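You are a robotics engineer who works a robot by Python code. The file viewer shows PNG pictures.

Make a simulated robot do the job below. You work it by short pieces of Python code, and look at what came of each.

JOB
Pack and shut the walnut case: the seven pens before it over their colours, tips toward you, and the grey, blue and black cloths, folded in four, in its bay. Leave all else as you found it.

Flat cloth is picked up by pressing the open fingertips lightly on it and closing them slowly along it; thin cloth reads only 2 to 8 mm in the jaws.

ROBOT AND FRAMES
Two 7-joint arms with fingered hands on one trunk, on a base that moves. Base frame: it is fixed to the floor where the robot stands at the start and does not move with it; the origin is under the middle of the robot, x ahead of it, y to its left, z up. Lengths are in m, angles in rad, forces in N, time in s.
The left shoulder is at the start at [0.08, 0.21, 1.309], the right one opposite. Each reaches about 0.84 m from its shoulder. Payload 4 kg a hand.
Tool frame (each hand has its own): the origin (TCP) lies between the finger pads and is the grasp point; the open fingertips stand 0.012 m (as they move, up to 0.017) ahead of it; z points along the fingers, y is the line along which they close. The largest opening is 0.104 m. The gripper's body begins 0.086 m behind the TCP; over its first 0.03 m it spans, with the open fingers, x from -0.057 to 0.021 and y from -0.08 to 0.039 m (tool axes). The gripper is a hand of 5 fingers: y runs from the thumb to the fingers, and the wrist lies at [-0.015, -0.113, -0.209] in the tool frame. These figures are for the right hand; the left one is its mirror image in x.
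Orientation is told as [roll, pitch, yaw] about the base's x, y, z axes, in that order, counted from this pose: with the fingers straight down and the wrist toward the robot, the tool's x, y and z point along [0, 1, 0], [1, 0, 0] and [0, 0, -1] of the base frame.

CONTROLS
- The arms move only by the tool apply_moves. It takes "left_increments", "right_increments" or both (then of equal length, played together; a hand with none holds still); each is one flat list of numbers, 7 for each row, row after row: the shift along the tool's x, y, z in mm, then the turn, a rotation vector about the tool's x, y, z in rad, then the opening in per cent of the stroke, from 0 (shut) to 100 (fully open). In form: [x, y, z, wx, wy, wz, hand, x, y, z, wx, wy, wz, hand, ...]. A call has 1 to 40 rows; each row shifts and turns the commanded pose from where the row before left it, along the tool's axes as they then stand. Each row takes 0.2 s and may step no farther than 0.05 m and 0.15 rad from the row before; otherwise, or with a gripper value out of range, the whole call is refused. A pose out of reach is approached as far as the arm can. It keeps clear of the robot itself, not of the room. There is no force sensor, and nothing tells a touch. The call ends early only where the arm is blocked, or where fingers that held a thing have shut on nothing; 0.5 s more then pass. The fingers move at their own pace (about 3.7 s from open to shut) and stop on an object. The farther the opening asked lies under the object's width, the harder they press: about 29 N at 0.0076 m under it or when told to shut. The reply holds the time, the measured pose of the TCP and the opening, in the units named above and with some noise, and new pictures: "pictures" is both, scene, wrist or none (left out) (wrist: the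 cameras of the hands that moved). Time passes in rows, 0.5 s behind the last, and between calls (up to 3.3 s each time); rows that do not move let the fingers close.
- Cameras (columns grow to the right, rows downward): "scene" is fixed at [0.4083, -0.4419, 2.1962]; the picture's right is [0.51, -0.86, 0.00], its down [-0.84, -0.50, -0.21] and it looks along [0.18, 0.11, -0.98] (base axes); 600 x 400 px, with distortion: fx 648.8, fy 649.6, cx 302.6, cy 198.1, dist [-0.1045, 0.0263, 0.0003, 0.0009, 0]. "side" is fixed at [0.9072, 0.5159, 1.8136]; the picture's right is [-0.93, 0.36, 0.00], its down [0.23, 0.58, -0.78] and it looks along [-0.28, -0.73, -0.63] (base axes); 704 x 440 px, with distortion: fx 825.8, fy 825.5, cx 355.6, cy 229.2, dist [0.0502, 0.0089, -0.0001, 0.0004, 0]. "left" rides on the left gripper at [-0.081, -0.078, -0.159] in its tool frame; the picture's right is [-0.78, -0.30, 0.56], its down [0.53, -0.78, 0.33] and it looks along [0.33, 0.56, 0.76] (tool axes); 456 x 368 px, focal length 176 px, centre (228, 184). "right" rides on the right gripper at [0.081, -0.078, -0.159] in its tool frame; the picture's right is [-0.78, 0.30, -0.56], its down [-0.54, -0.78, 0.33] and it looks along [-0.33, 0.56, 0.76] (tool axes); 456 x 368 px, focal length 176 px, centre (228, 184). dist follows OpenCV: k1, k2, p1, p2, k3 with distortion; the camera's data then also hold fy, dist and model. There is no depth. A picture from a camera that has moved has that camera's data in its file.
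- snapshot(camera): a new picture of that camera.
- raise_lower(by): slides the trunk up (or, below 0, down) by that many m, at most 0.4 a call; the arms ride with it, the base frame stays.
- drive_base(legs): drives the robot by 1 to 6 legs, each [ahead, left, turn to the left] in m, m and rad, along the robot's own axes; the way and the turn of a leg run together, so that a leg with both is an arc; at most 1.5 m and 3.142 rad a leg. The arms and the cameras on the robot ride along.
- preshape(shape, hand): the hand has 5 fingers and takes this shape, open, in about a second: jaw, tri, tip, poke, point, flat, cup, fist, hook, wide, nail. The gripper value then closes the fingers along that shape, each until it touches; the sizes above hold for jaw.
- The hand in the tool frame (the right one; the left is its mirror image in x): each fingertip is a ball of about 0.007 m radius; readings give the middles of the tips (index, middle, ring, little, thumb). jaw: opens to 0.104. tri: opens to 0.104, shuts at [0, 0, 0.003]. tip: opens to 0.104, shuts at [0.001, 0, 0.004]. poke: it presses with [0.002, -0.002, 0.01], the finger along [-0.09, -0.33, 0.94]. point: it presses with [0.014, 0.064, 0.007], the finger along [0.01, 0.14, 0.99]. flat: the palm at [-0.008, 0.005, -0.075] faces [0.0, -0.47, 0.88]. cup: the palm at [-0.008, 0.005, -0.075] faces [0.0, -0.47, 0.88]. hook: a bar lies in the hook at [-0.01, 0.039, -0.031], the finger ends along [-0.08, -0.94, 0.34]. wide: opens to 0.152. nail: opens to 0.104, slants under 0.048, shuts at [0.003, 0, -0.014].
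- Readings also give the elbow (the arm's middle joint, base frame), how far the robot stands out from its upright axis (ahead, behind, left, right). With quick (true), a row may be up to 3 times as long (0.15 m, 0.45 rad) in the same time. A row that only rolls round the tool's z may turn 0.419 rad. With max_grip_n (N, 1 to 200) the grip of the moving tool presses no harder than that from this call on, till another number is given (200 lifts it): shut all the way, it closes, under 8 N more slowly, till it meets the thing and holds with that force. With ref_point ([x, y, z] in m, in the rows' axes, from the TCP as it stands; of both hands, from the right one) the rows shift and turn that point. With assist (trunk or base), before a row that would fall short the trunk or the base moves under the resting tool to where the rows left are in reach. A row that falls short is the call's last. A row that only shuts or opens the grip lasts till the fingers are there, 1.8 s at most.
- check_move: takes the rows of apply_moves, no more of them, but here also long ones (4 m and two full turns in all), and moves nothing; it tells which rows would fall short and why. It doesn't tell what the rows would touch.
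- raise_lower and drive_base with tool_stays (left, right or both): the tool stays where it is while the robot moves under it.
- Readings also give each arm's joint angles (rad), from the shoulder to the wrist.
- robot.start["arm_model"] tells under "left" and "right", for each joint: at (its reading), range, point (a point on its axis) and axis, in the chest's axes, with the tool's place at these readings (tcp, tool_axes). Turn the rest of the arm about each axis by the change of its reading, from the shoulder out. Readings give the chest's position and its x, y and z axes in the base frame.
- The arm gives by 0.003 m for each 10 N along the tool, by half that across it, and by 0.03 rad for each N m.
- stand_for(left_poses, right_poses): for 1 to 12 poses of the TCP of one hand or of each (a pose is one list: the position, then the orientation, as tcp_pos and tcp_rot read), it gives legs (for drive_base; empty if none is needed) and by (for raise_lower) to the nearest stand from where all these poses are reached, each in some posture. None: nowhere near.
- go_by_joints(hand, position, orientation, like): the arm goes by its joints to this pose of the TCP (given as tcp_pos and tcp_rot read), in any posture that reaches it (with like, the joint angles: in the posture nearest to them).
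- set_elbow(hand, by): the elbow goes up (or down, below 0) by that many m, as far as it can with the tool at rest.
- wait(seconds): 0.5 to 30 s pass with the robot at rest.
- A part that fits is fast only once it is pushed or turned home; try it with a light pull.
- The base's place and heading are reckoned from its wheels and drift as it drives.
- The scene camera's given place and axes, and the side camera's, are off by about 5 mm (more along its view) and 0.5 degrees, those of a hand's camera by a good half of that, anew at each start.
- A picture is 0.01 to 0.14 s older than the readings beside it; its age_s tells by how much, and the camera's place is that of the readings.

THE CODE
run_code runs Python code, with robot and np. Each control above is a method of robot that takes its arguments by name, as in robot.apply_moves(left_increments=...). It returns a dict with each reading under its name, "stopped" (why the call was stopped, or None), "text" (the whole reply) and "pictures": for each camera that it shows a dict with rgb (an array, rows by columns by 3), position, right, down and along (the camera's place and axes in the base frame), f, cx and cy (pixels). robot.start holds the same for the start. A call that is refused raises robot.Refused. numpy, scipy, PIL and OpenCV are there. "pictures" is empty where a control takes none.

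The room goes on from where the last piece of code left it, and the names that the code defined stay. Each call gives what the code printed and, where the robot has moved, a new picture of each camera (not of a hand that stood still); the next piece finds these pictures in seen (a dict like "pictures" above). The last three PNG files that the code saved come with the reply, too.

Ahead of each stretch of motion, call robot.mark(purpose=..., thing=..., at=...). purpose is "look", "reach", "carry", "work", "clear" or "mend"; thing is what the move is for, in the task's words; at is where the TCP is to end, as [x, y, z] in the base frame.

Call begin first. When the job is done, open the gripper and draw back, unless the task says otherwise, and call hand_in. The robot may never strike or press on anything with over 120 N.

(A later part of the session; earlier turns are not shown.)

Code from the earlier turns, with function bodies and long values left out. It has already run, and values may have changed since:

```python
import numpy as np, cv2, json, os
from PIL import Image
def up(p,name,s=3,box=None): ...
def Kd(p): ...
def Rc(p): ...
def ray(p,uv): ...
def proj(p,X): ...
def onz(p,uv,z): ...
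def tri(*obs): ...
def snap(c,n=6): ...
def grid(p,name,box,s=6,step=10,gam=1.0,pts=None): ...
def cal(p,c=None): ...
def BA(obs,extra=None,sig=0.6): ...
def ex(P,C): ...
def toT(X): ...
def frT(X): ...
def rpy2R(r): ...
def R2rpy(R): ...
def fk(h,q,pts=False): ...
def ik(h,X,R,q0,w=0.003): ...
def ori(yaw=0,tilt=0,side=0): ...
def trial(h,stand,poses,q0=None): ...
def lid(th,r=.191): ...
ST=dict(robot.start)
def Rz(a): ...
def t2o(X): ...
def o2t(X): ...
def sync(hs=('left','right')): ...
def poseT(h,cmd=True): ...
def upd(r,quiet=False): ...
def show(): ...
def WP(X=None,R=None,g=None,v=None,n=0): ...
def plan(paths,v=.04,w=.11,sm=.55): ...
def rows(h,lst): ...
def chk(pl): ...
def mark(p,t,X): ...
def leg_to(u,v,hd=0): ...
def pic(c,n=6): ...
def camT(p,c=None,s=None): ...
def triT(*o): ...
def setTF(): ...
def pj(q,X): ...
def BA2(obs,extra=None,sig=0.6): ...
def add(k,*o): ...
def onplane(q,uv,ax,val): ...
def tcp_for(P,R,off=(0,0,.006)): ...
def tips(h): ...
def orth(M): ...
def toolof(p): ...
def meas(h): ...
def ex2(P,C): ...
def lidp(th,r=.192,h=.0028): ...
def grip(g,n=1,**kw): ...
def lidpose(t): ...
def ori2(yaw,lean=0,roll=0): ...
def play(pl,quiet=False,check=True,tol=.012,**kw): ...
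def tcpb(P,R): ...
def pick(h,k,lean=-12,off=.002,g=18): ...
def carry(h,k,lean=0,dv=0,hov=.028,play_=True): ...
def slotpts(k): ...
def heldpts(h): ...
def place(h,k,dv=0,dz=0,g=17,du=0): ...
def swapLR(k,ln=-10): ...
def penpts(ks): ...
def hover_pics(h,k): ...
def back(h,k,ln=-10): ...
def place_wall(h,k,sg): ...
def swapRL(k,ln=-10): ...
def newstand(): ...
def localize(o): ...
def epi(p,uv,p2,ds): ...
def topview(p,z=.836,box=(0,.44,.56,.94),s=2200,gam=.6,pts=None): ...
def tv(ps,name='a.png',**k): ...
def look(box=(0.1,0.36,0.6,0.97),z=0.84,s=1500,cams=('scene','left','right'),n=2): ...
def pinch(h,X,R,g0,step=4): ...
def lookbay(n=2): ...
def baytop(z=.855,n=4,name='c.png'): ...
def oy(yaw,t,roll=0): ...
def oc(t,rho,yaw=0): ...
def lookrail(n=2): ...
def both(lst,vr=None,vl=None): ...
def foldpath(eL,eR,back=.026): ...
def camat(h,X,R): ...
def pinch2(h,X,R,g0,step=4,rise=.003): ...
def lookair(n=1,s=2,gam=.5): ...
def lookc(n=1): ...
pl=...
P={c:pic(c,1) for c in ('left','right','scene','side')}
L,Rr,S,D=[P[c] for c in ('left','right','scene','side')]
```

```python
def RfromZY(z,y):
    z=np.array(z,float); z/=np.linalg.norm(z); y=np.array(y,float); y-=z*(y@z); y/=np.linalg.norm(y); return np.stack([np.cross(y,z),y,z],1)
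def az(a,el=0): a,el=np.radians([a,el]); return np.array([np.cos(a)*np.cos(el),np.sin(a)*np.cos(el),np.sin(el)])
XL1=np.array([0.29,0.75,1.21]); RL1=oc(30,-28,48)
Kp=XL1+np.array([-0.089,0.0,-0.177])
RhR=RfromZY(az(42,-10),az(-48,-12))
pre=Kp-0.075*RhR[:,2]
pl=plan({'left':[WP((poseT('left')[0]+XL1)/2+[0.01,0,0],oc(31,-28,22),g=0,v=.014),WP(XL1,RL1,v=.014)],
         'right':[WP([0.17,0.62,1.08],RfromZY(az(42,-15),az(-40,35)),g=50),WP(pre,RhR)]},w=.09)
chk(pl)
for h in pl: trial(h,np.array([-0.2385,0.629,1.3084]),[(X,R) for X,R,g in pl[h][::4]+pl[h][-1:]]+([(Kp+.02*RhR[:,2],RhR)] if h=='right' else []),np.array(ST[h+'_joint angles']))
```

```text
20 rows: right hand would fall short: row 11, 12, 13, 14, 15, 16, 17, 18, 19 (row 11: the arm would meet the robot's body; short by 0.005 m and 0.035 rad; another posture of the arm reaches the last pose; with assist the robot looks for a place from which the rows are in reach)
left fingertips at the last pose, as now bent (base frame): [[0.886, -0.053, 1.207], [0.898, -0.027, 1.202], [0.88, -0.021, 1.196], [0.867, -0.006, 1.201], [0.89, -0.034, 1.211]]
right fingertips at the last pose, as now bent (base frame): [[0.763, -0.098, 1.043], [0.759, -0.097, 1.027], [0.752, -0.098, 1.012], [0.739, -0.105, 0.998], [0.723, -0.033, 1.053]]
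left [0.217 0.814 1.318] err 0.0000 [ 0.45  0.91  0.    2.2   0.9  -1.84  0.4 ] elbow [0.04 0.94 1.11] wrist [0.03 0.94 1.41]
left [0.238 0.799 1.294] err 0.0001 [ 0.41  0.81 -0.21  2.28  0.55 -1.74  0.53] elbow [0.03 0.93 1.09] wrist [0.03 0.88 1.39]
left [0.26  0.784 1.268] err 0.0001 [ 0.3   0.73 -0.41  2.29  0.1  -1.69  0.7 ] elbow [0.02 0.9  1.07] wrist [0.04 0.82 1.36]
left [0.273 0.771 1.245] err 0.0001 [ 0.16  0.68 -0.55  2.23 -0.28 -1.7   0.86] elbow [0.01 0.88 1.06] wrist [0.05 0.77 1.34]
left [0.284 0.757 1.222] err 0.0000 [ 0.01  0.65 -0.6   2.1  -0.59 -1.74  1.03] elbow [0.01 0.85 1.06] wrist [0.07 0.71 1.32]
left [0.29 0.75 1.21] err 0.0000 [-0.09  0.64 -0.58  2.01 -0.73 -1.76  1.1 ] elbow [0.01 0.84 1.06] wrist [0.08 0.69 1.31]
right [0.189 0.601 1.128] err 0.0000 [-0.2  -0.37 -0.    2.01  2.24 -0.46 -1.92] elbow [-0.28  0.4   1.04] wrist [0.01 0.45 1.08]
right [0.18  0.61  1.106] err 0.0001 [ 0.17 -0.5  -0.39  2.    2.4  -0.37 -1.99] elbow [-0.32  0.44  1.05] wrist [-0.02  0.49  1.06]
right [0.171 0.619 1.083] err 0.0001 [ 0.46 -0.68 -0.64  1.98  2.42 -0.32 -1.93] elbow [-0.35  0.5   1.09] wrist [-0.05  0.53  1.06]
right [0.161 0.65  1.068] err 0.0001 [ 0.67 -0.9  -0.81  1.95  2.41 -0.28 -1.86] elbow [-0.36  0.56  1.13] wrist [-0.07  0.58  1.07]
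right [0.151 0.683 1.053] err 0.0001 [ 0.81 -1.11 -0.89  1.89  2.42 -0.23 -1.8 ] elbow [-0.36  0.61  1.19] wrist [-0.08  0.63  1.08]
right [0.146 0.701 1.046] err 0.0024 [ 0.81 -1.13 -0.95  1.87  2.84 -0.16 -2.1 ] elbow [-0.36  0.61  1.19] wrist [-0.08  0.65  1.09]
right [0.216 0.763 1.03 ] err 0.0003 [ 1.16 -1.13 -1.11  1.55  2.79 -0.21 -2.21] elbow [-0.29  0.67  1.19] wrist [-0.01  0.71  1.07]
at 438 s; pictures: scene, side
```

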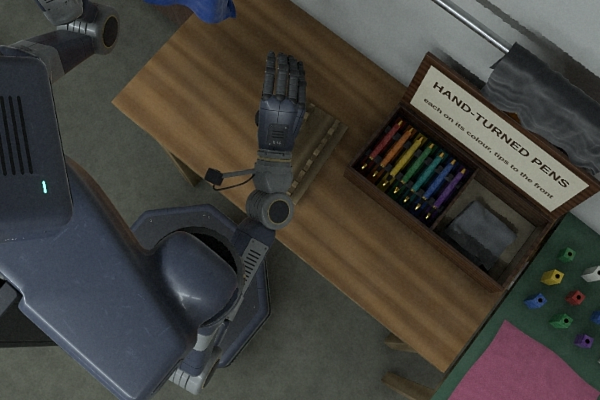

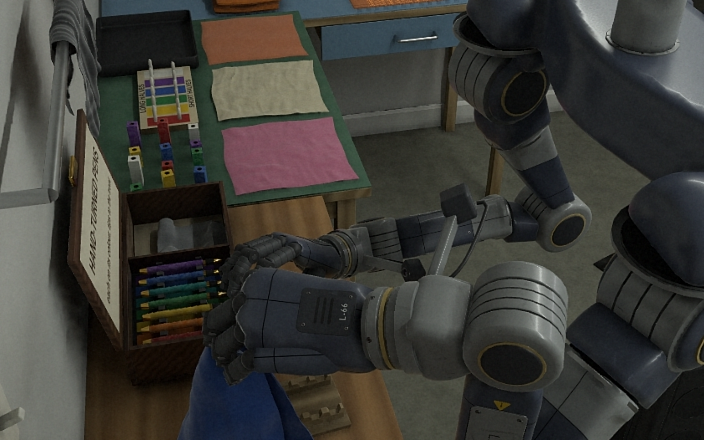

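```python
XL1=np.array([0.30,0.73,1.21]); RL1=oc(30,-28,52)
Kp=XL1+np.array([-0.089,-0.005,-0.177])
RhR=RfromZY(az(46,-14),az(-44,-10))
pre=Kp-0.07*RhR[:,2]
pl=plan({'left':[WP((poseT('left')[0]+XL1)/2+[0.01,0,0],oc(31,-28,24),g=0,v=.014),WP(XL1,RL1,v=.014)],
         'right':[WP([0.18,0.61,1.07],oc(28,35,0),g=50),WP(pre,RhR)]},w=.10)
chk(pl)
for h in ['right']: trial(h,np.array([-0.2385,0.629,1.3084]),[(X,R) for X,R,g in pl[h][::3]+pl[h][-1:]]+([(Kp+.02*RhR[:,2],RhR)] if h=='right' else []),np.array(ST[h+'_joint angles']))
```

```text
21 rows: every row is in reach
left fingertips at the last pose, as now bent (base frame): [[0.894, -0.074, 1.207], [0.904, -0.048, 1.202], [0.885, -0.043, 1.196], [0.871, -0.029, 1.201], [0.897, -0.055, 1.211]]
right fingertips at the last pose, as now bent (base frame): [[0.779, -0.123, 1.048], [0.774, -0.123, 1.032], [0.767, -0.127, 1.017], [0.754, -0.135, 1.004], [0.734, -0.061, 1.055]]
right [0.19  0.6   1.128] err 0.0000 [-0.24 -0.36  0.04  2.02  2.18 -0.44 -1.86] elbow [-0.28  0.39  1.04] wrist [0.01 0.45 1.08]
right [0.186 0.604 1.105] err 0.0005 [-0.01 -0.39 -0.18  2.14  1.28 -0.37 -0.93] elbow [-0.29  0.42  1.04] wrist [-0.01  0.46  1.11]
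right [0.182 0.608 1.081] err 0.0003 [ 0.33 -0.37 -0.5   2.22  0.55 -0.64 -0.2 ] elbow [-0.28  0.45  1.04] wrist [-0.    0.47  1.15]
right [0.178 0.619 1.067] err 0.0001 [ 0.5  -0.43 -0.71  2.21  0.3  -0.68  0.11] elbow [-0.29  0.47  1.04] wrist [-0.01  0.49  1.15]
right [0.174 0.636 1.062] err 0.0001 [ 0.62 -0.62 -0.84  2.16  0.23 -0.49  0.25] elbow [-0.32  0.52  1.07] wrist [-0.02  0.52  1.13]
right [0.17  0.653 1.057] err 0.0001 [ 0.72 -0.82 -0.91  2.09  0.2  -0.31  0.36] elbow [-0.34  0.56  1.11] wrist [-0.04  0.56  1.12]
right [0.165 0.67  1.052] err 0.0001 [ 0.8  -0.99 -0.95  2.01  0.21 -0.13  0.45] elbow [-0.35  0.59  1.15] wrist [-0.05  0.6   1.11]
right [0.164 0.676 1.05 ] err 0.0001 [ 0.83 -1.05 -0.96  1.98  0.22 -0.07  0.49] elbow [-0.35  0.6   1.17] wrist [-0.06  0.61  1.1 ]
right [0.224 0.739 1.028] err 0.0001 [ 1.13 -1.03 -1.16  1.66  0.16  0.01  0.43] elbow [-0.29  0.65  1.16] wrist [0.   0.67 1.08]
at 439 s; pictures: scene, side
```

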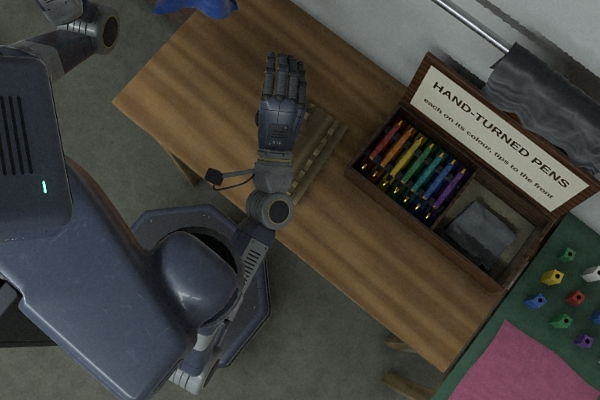

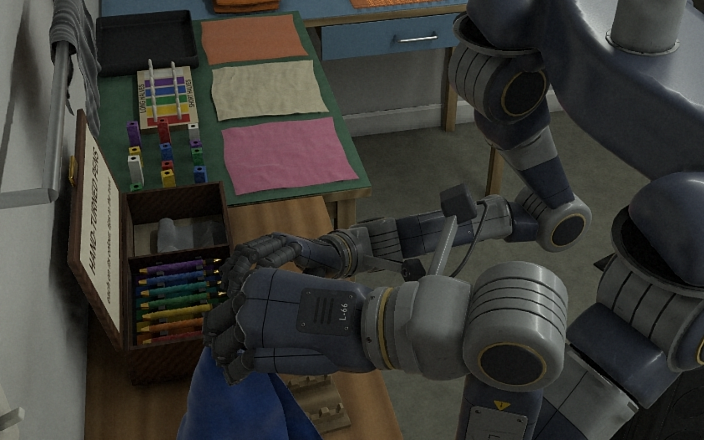

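```python
P=lookair(); L,Rr,S=P['left'],P['right'],P['scene']; print(tips('left').round(4))
```

```text
[[0.208  0.8115 1.3177]
 [0.2323 0.821  1.3141]
 [0.2236 0.8372 1.3084]
 [0.2246 0.857  1.3127]
 [0.2224 0.8213 1.3236]]
at 439 s; pictures: a.png, b.png
```

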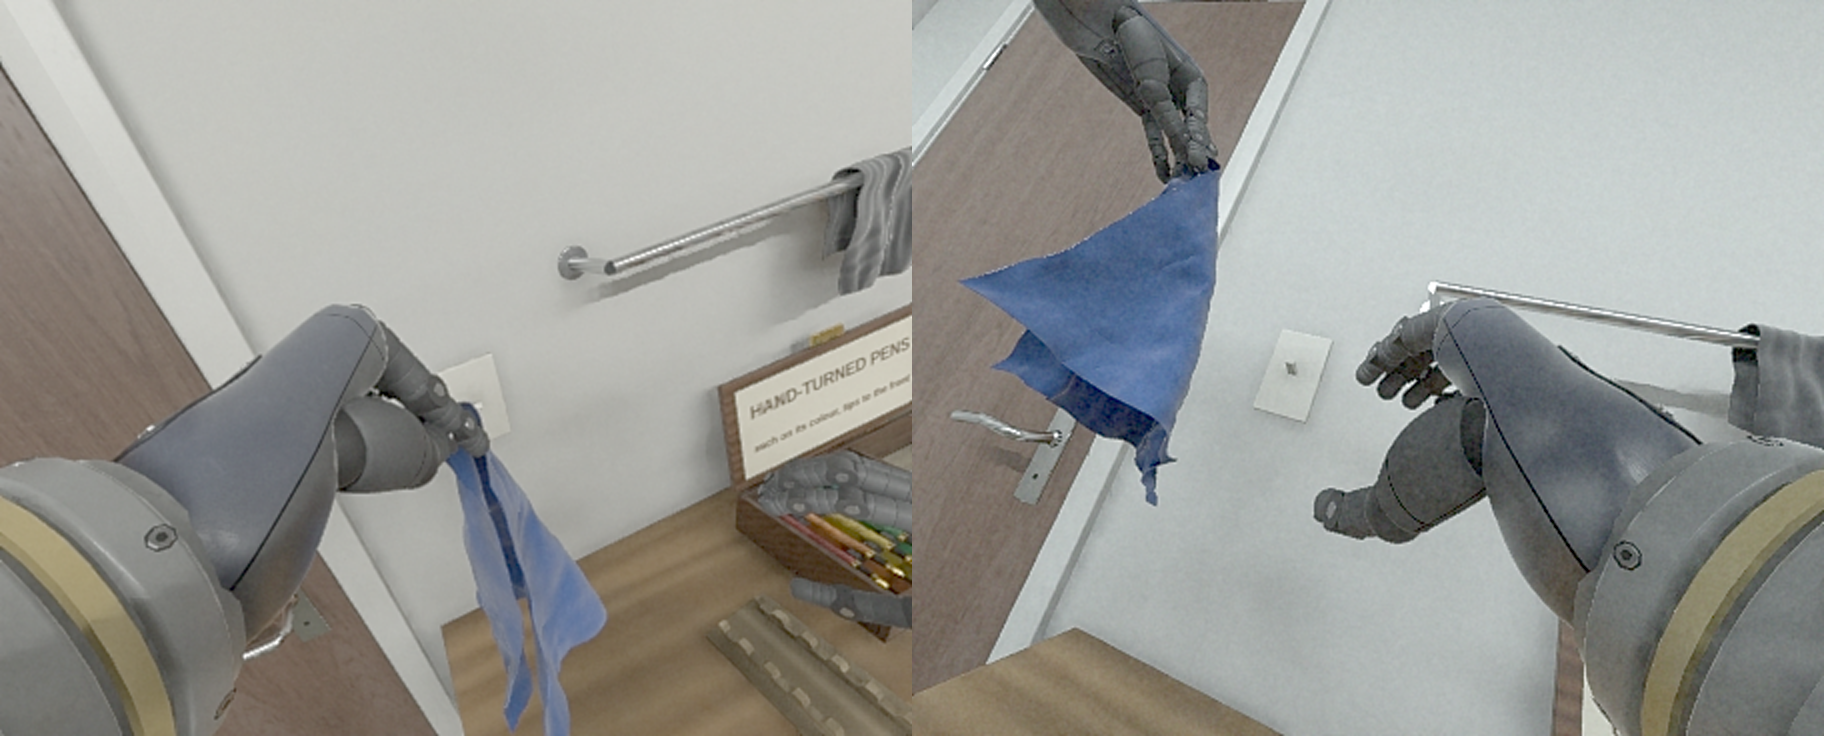

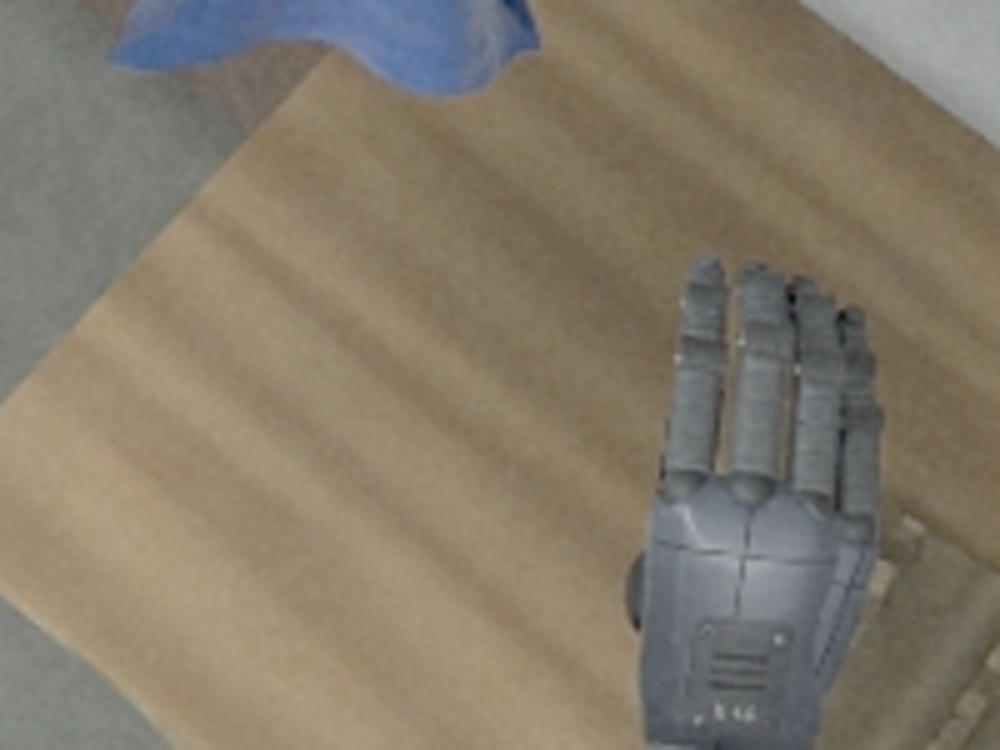

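```python
P={c:pic(c,3) for c in ('left','right','scene','side')}; L,Rr,S,D=[P[c] for c in ('left','right','scene','side')]
grid(camT(L),'a.png',(195,175,335,368),s=6,gam=.45)
grid(camT(Rr),'b.png',(10,50,180,270),s=5,gam=.45)
grid(camT(S),'c.png',(140,0,260,40),s=10,gam=.45)
print(triT((Rr,(24.5,141)),(S,(151.5,12.7))))
for uv in [(24.5,141),(70,127),(110,100),(60,165),(90,191),(128,213)]:
    print(uv); epi(Rr,uv,[L,S],[.27,.30,.33,.36])
```

```text
(array([0.1374, 0.8325, 1.1465]), [array([4.6, 1.8]), array([-2. ,  0.8])])
(24.5, 141)
[0.116 0.797 1.143] [[320.7, 404.8], [156.6, 34.3]]
[0.129 0.824 1.145] [[288.9, 398.4], [150.0, 19.7]]
[0.142 0.851 1.148] [[259.5, 392.4], [143.5, 5.2]]
[0.155 0.878 1.151] [[232.2, 386.9], [137.0, -9.1]]
(70, 127)
[0.135 0.782 1.174] [[319.1, 359.9], [166.3, 23.6]]
[0.149 0.807 1.181] [[288.2, 350.8], [160.6, 7.4]]
[0.164 0.833 1.187] [[259.7, 342.4], [154.9, -8.7]]
[0.179 0.858 1.193] [[233.4, 334.6], [149.2, -24.8]]
(110, 100)
[0.142 0.76  1.221] [[330.6, 316.6], [173.9, 14.8]]
[0.158 0.783 1.233] [[298.7, 303.9], [168.8, -3.2]]
[0.174 0.805 1.244] [[269.1, 292.2], [163.7, -21.3]]
[0.189 0.828 1.256] [[241.5, 281.3], [158.5, -39.5]]
(60, 165)
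[0.145 0.783 1.132] [[314.5, 366.0], [174.5, 30.4]]
[0.161 0.808 1.134] [[287.5, 358.5], [169.9, 15.5]]
[0.177 0.833 1.135] [[263.1, 351.6], [165.3, 0.8]]
[0.193 0.859 1.137] [[240.8, 345.4], [160.8, -13.7]]
(90, 191)
[0.173 0.762 1.114] [[313.8, 337.9], [195.2, 29.9]]
[0.193 0.785 1.114] [[291.0, 330.2], [192.8, 15.3]]
[0.212 0.808 1.114] [[270.6, 323.3], [190.4, 0.9]]
[0.231 0.831 1.113] [[252.3, 317.2], [188.1, -13.4]]
(128, 213)
[0.207 0.728 1.101] [[318.4, 308.5], [222.4, 30.8]]
[0.23  0.747 1.099] [[299.2, 300.8], [222.8, 16.5]]
[0.253 0.766 1.097] [[282.2, 293.9], [223.2, 2.3]]
[0.276 0.786 1.096] [[267.2, 287.9], [223.6, -11.6]]
at 439 s; pictures: a.png, b.png, c.png
```

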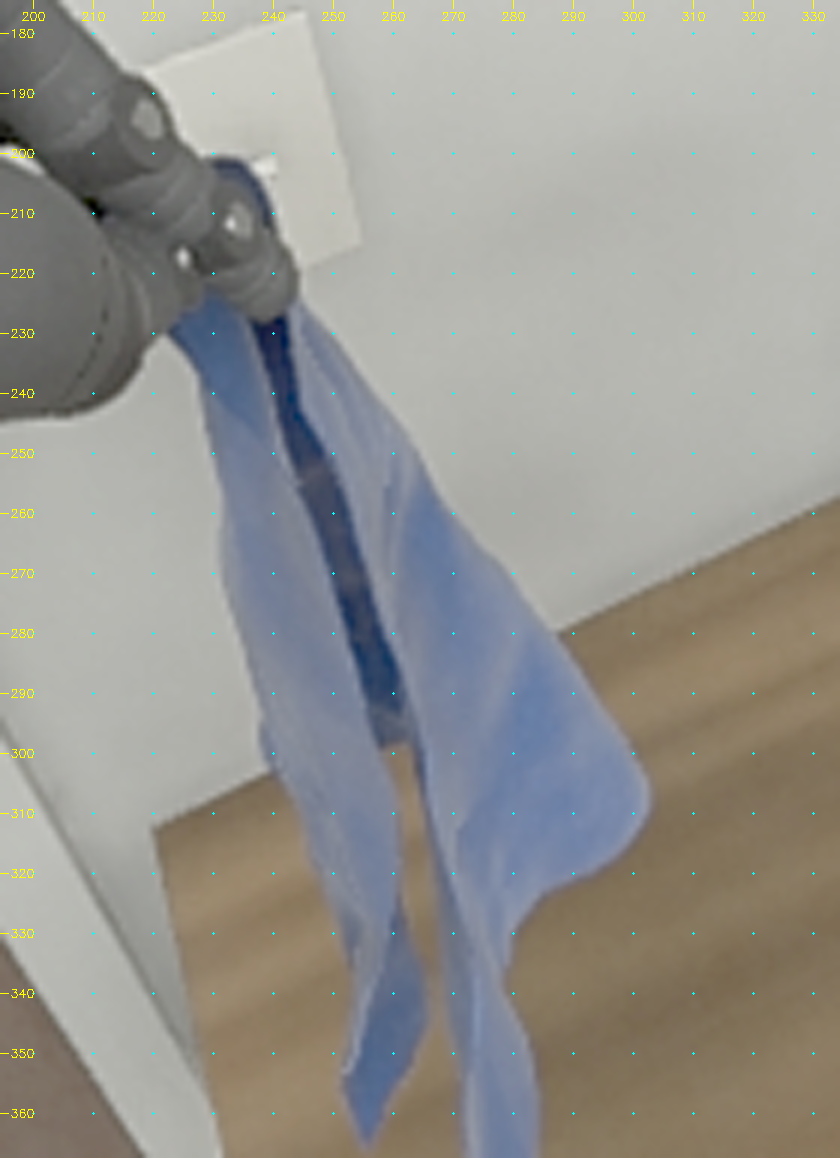

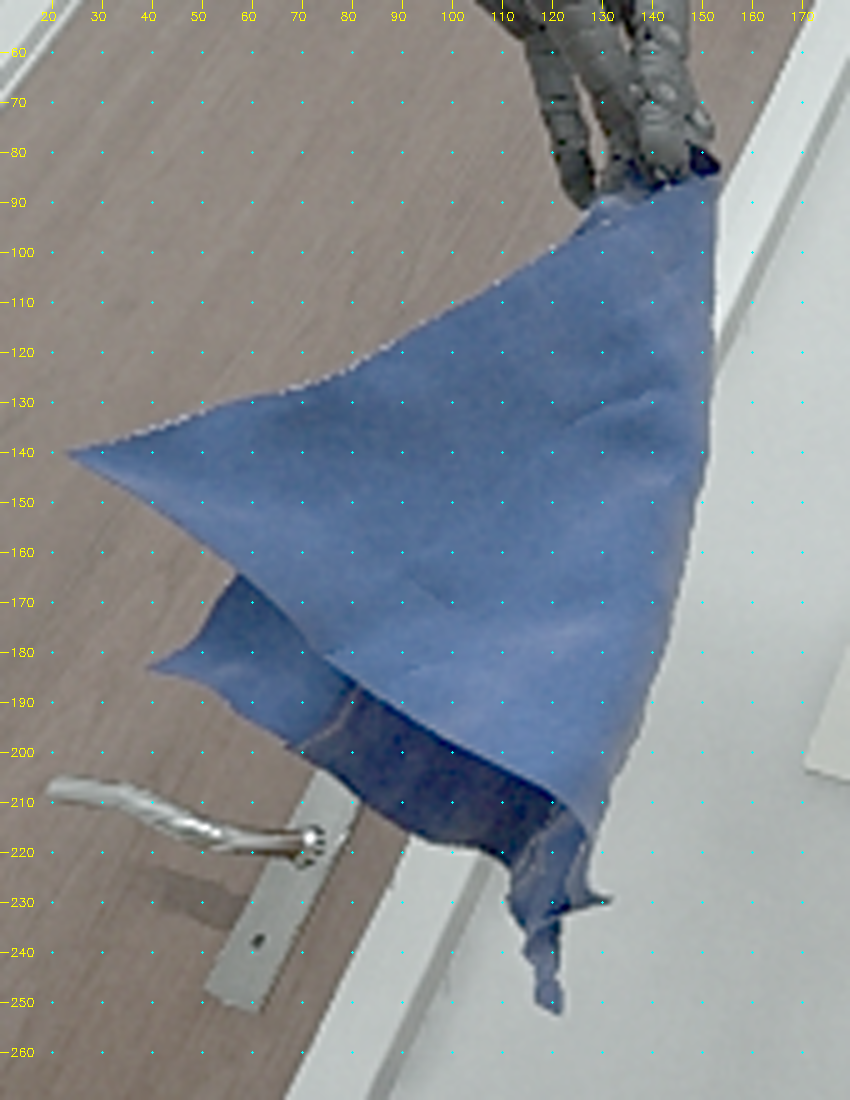

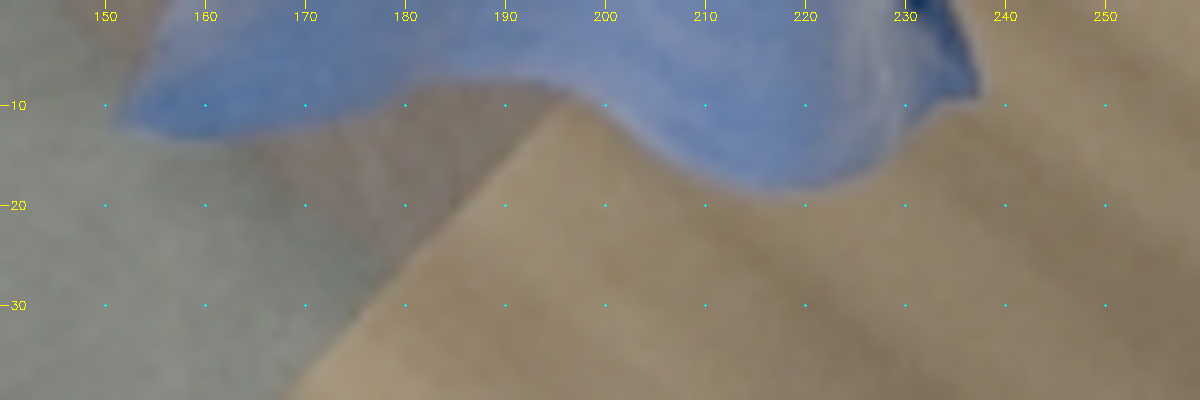

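```python
P=lookair(2)
S=pic('side',2); Image.fromarray((255*(S['rgb']/255.)**.6).astype(np.uint8)).resize((1408,880)).save('c.png')
show()
```

```text
left T [0.2146 0.8146 1.3199] dcmd mm [-0.4 -0.4 -0.1] rot err 0.002 gap 0.0 q [ 0.35  0.92  0.09  2.18  0.88 -1.89  0.35] elb [0.05 0.92 1.11]
right T [0.1901 0.5997 1.1295] dcmd mm [ 0.1 -0.3 -0.5] rot err 0.002 gap 0.0619 q [-0.24 -0.38  0.06  2.03  2.26 -0.46 -1.95] elb [-0.28  0.39  1.04]
t 433.9 chest [-0.2391  0.6285  1.3077]
at 439 s; pictures: a.png, b.png, c.png
```

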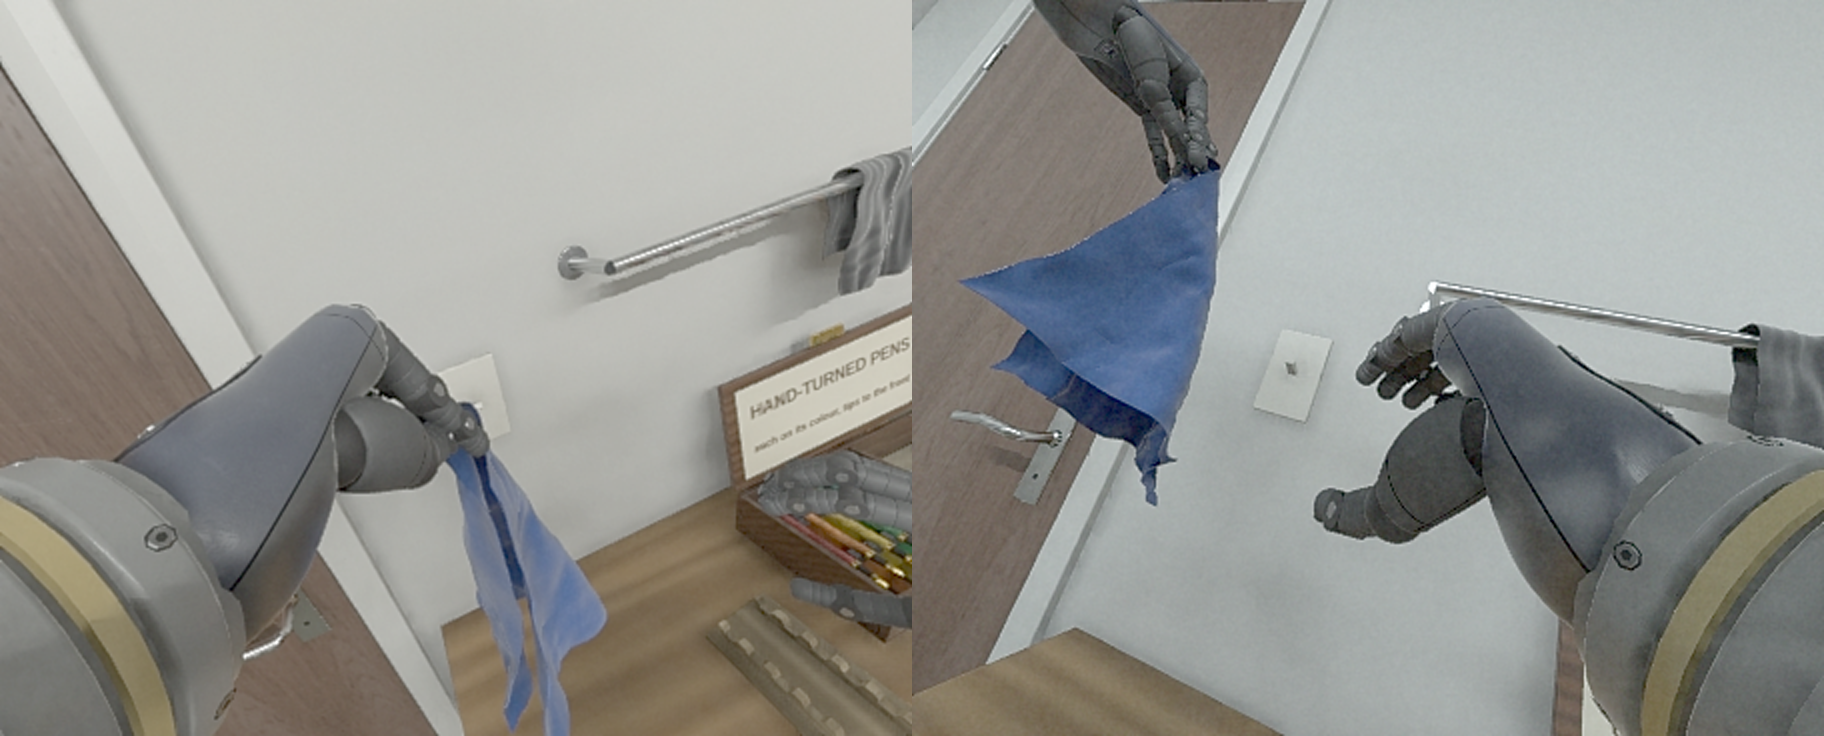

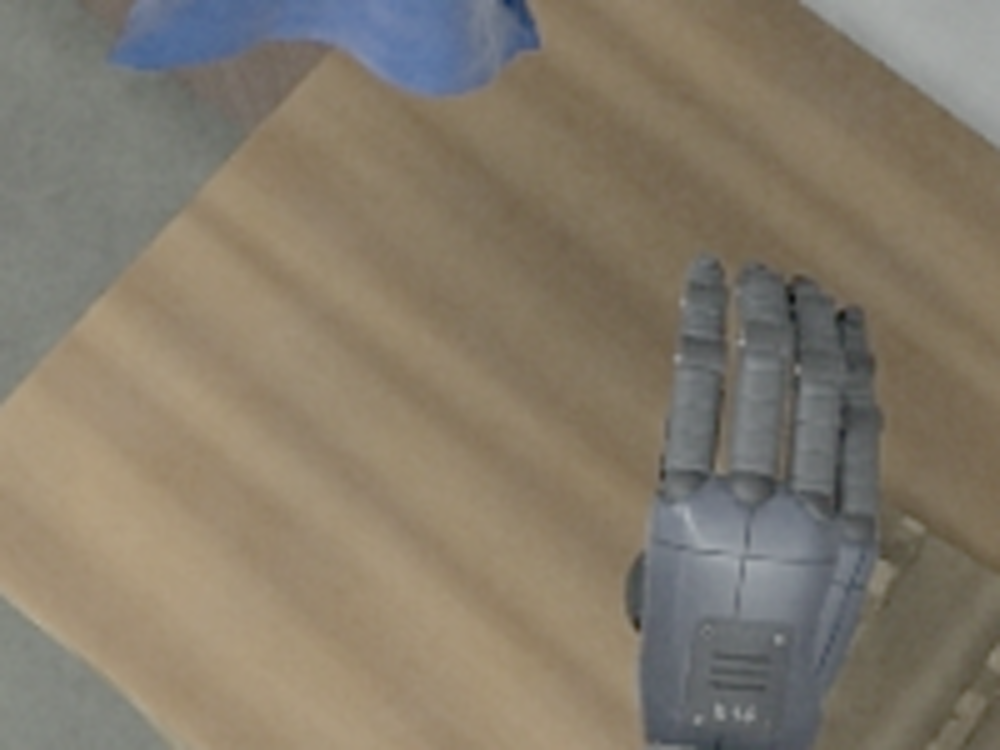

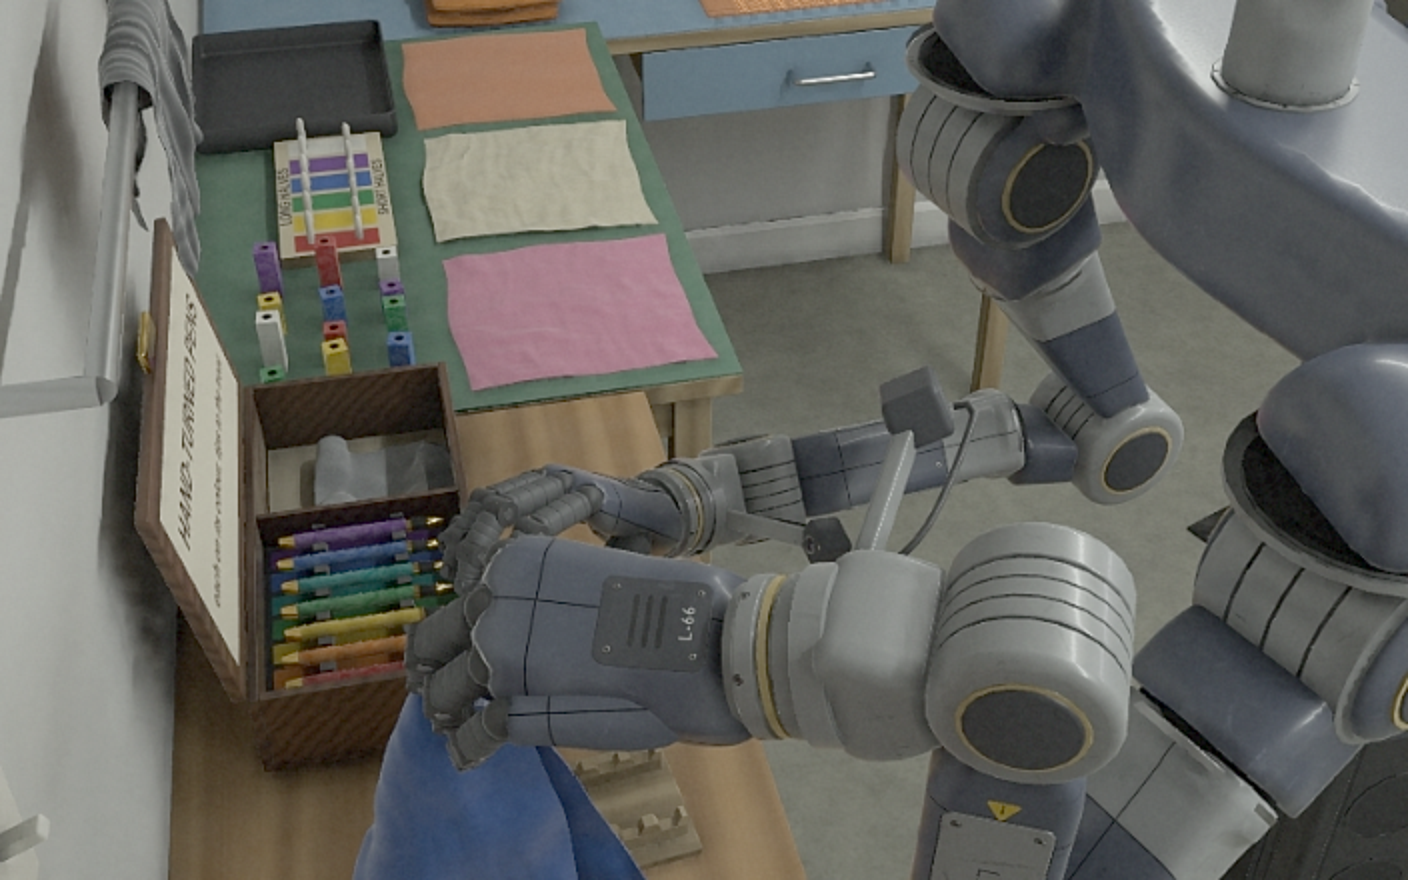

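```python
XL1=np.array([0.30,0.73,1.21]); RL1=oc(30,-28,52)
Kp=np.array([0.24,0.675,1.037])
RhR=RfromZY(az(46,-14),az(-44,-10))
Xpre=Kp-0.075*RhR[:,2]
print(Xpre)
pl=plan({'left':[WP([0.26,0.78,1.265],oc(31,-28,24),g=0,v=.02),WP(XL1,RL1,g=0,v=.015)],
         'right':[WP([0.18,0.605,1.075],oc(28,35,0),g=50),WP(Xpre,RhR,g=50)]},w=.09)
chk(pl)
```

```text
[0.1894 0.6227 1.0551]
23 rows: every row is in reach
left fingertips at the last pose, as now bent (base frame): [[0.894, -0.074, 1.207], [0.904, -0.048, 1.202], [0.885, -0.043, 1.197], [0.871, -0.029, 1.201], [0.897, -0.055, 1.211]]
right fingertips at the last pose, as now bent (base frame): [[0.795, -0.18, 1.053], [0.791, -0.18, 1.037], [0.783, -0.184, 1.022], [0.77, -0.192, 1.01], [0.75, -0.118, 1.06]]
at 439 s; pictures: scene, side
```

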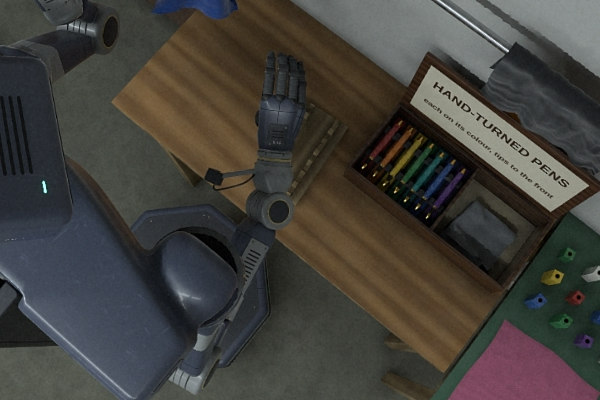

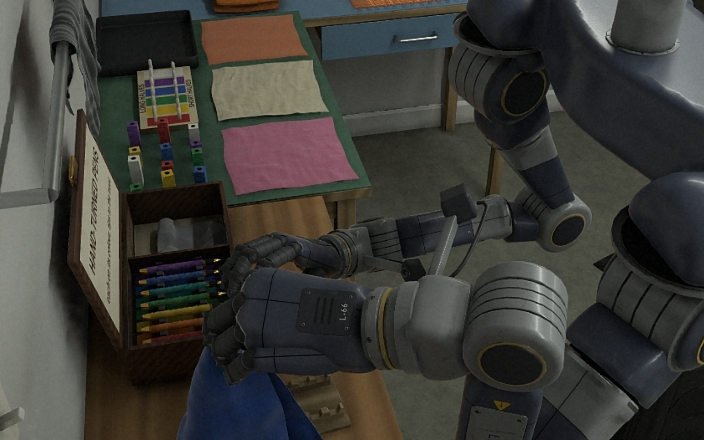

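```python
mark('mend','blue cloth',Xpre)
play(pl,True); show()
P=lookair(2)
Image.fromarray((255*(P['scene']['rgb'][0:200,180:400]/255.)**.55).astype(np.uint8)).resize((1100,1000),Image.BICUBIC).save('b.png')
```

```text
left T [0.2993 0.7297 1.209 ] dcmd mm [-0.7 -0.3 -1. ] rot err 0.005 gap 0.0 q [-0.18  0.71 -0.59  1.88 -0.79 -1.82  1.19] elb [0.02 0.82 1.07]
right T [0.1892 0.6231 1.0549] dcmd mm [-0.2  0.4 -0.3] rot err 0.005 gap 0.0515 q [-1.29 -0.32  0.36  2.08  2.2   0.99 -0.49] elb [-0.19  0.31  1.03]
t 445.3 chest [-0.2388  0.6278  1.3084]
at 446 s; pictures: scene, right, left, side, a.png, b.png
```

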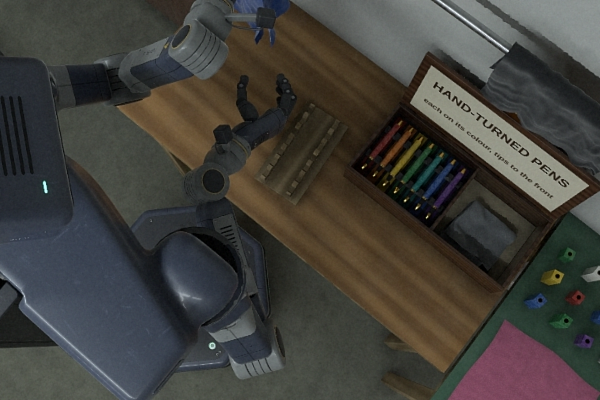

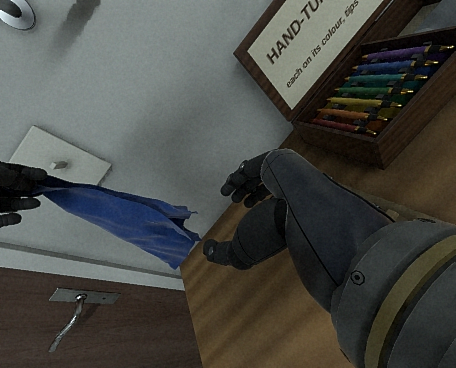

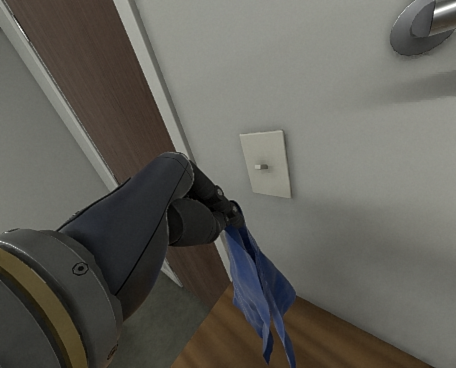

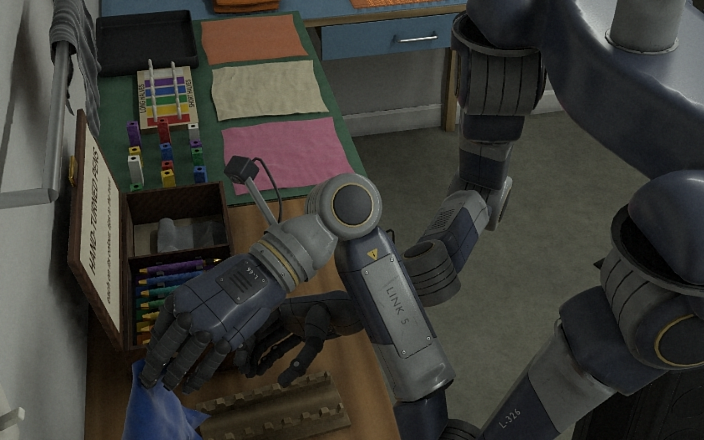

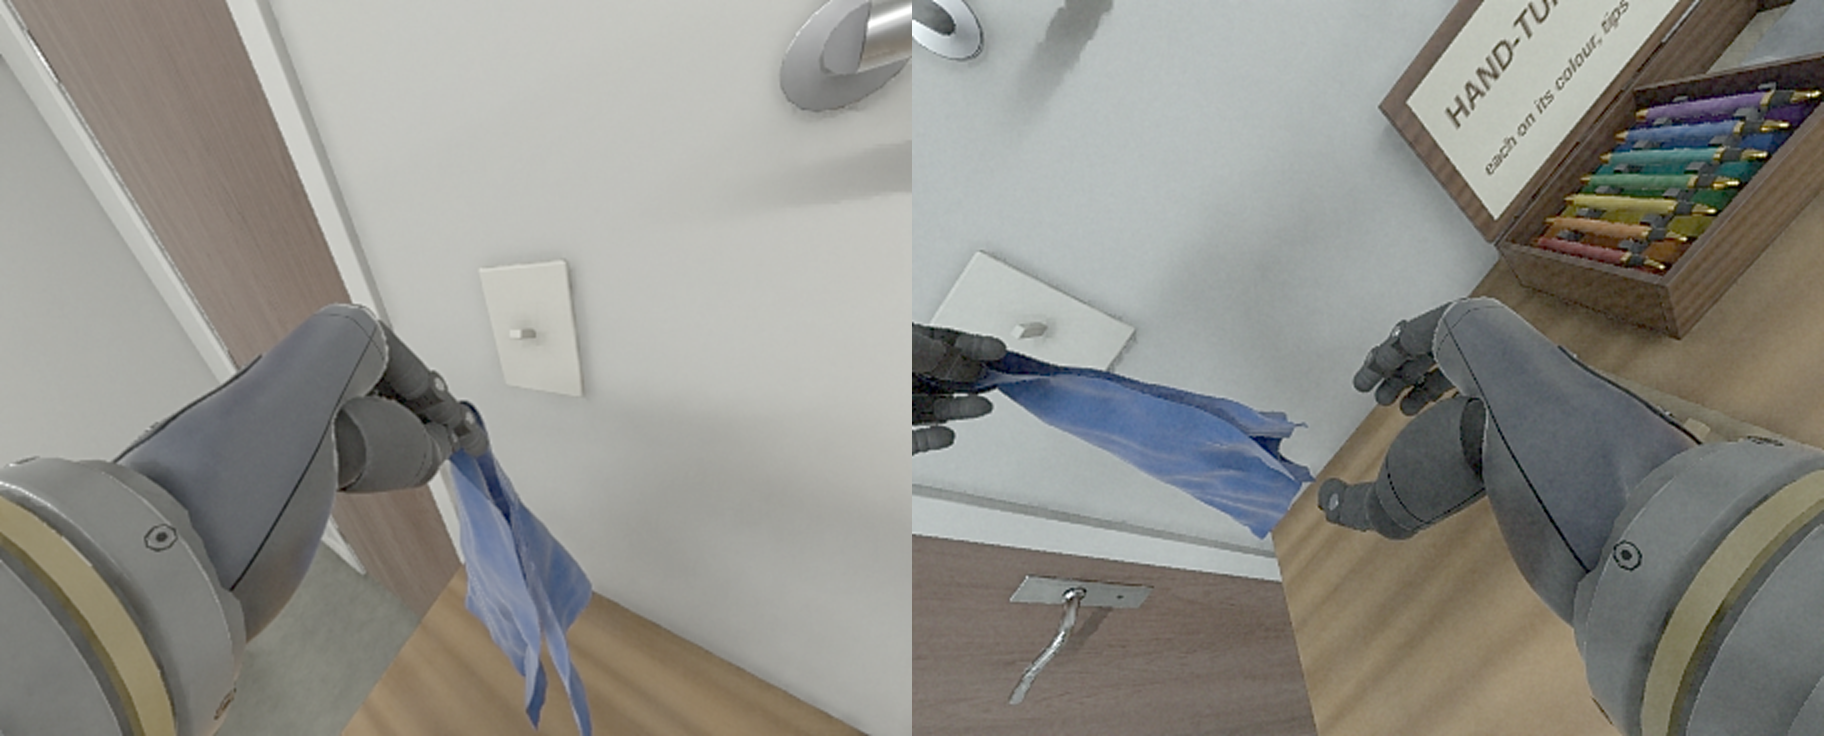

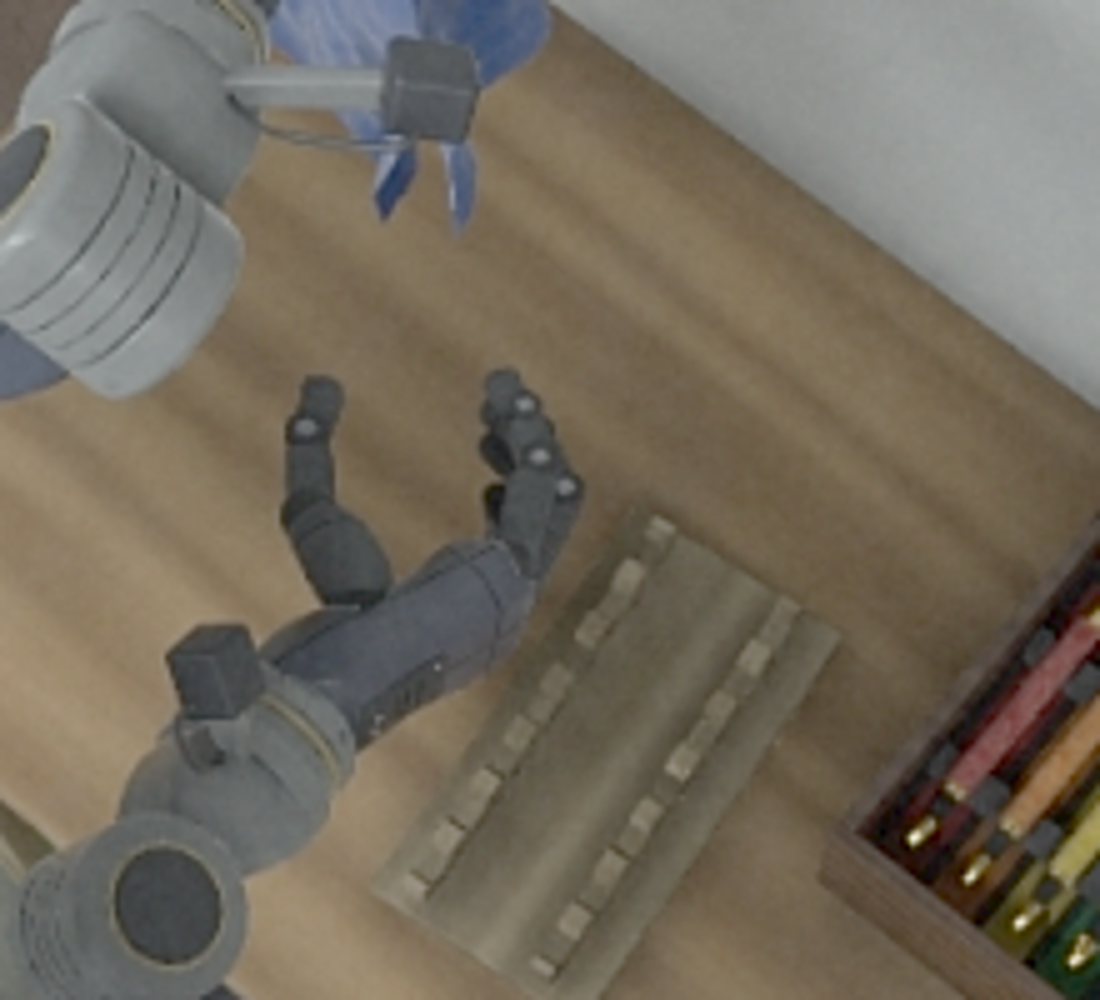

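```python
P={c:pic(c,3) for c in ('left','right','scene','side')}
grid(camT(P['right']),'a.png',(90,165,240,285),s=8,gam=.5)
grid(camT(P['left']),'b.png',(210,240,330,368),s=8,gam=.5)
grid(camT(P['scene']),'c.png',(230,0,310,90),s=10,gam=.5)
epi(P['scene'],(271.5,46.5),[P['right'],P['left']],[1.12,1.14,1.16,1.18,1.2,1.22])
epi(P['scene'],(256.5,43.5),[P['right'],P['left']],[1.14,1.16,1.18,1.2,1.22,1.24])
```

```text
[0.214 0.613 1.177] [[113.2, 132.3], [335.5, 469.2]]
[0.22  0.619 1.159] [[131.8, 149.3], [324.9, 442.7]]
[0.226 0.625 1.141] [[146.8, 163.1], [317.5, 424.1]]
[0.233 0.631 1.123] [[159.2, 174.4], [312.0, 410.3]]
[0.239 0.637 1.105] [[169.6, 183.9], [307.7, 399.7]]
[0.245 0.643 1.087] [[178.4, 192.0], [304.4, 391.3]]
[0.207 0.641 1.162] [[111.4, 173.2], [271.6, 429.2]]
[0.213 0.648 1.144] [[129.1, 185.8], [271.3, 413.3]]
[0.219 0.654 1.126] [[143.5, 196.0], [271.1, 401.3]]
[0.225 0.661 1.108] [[155.5, 204.6], [271.0, 392.0]]
[0.231 0.667 1.09 ] [[165.7, 211.8], [270.8, 384.6]]
[0.236 0.673 1.072] [[174.4, 218.0], [270.7, 378.5]]
at 446 s; pictures: a.png, b.png, c.png
```

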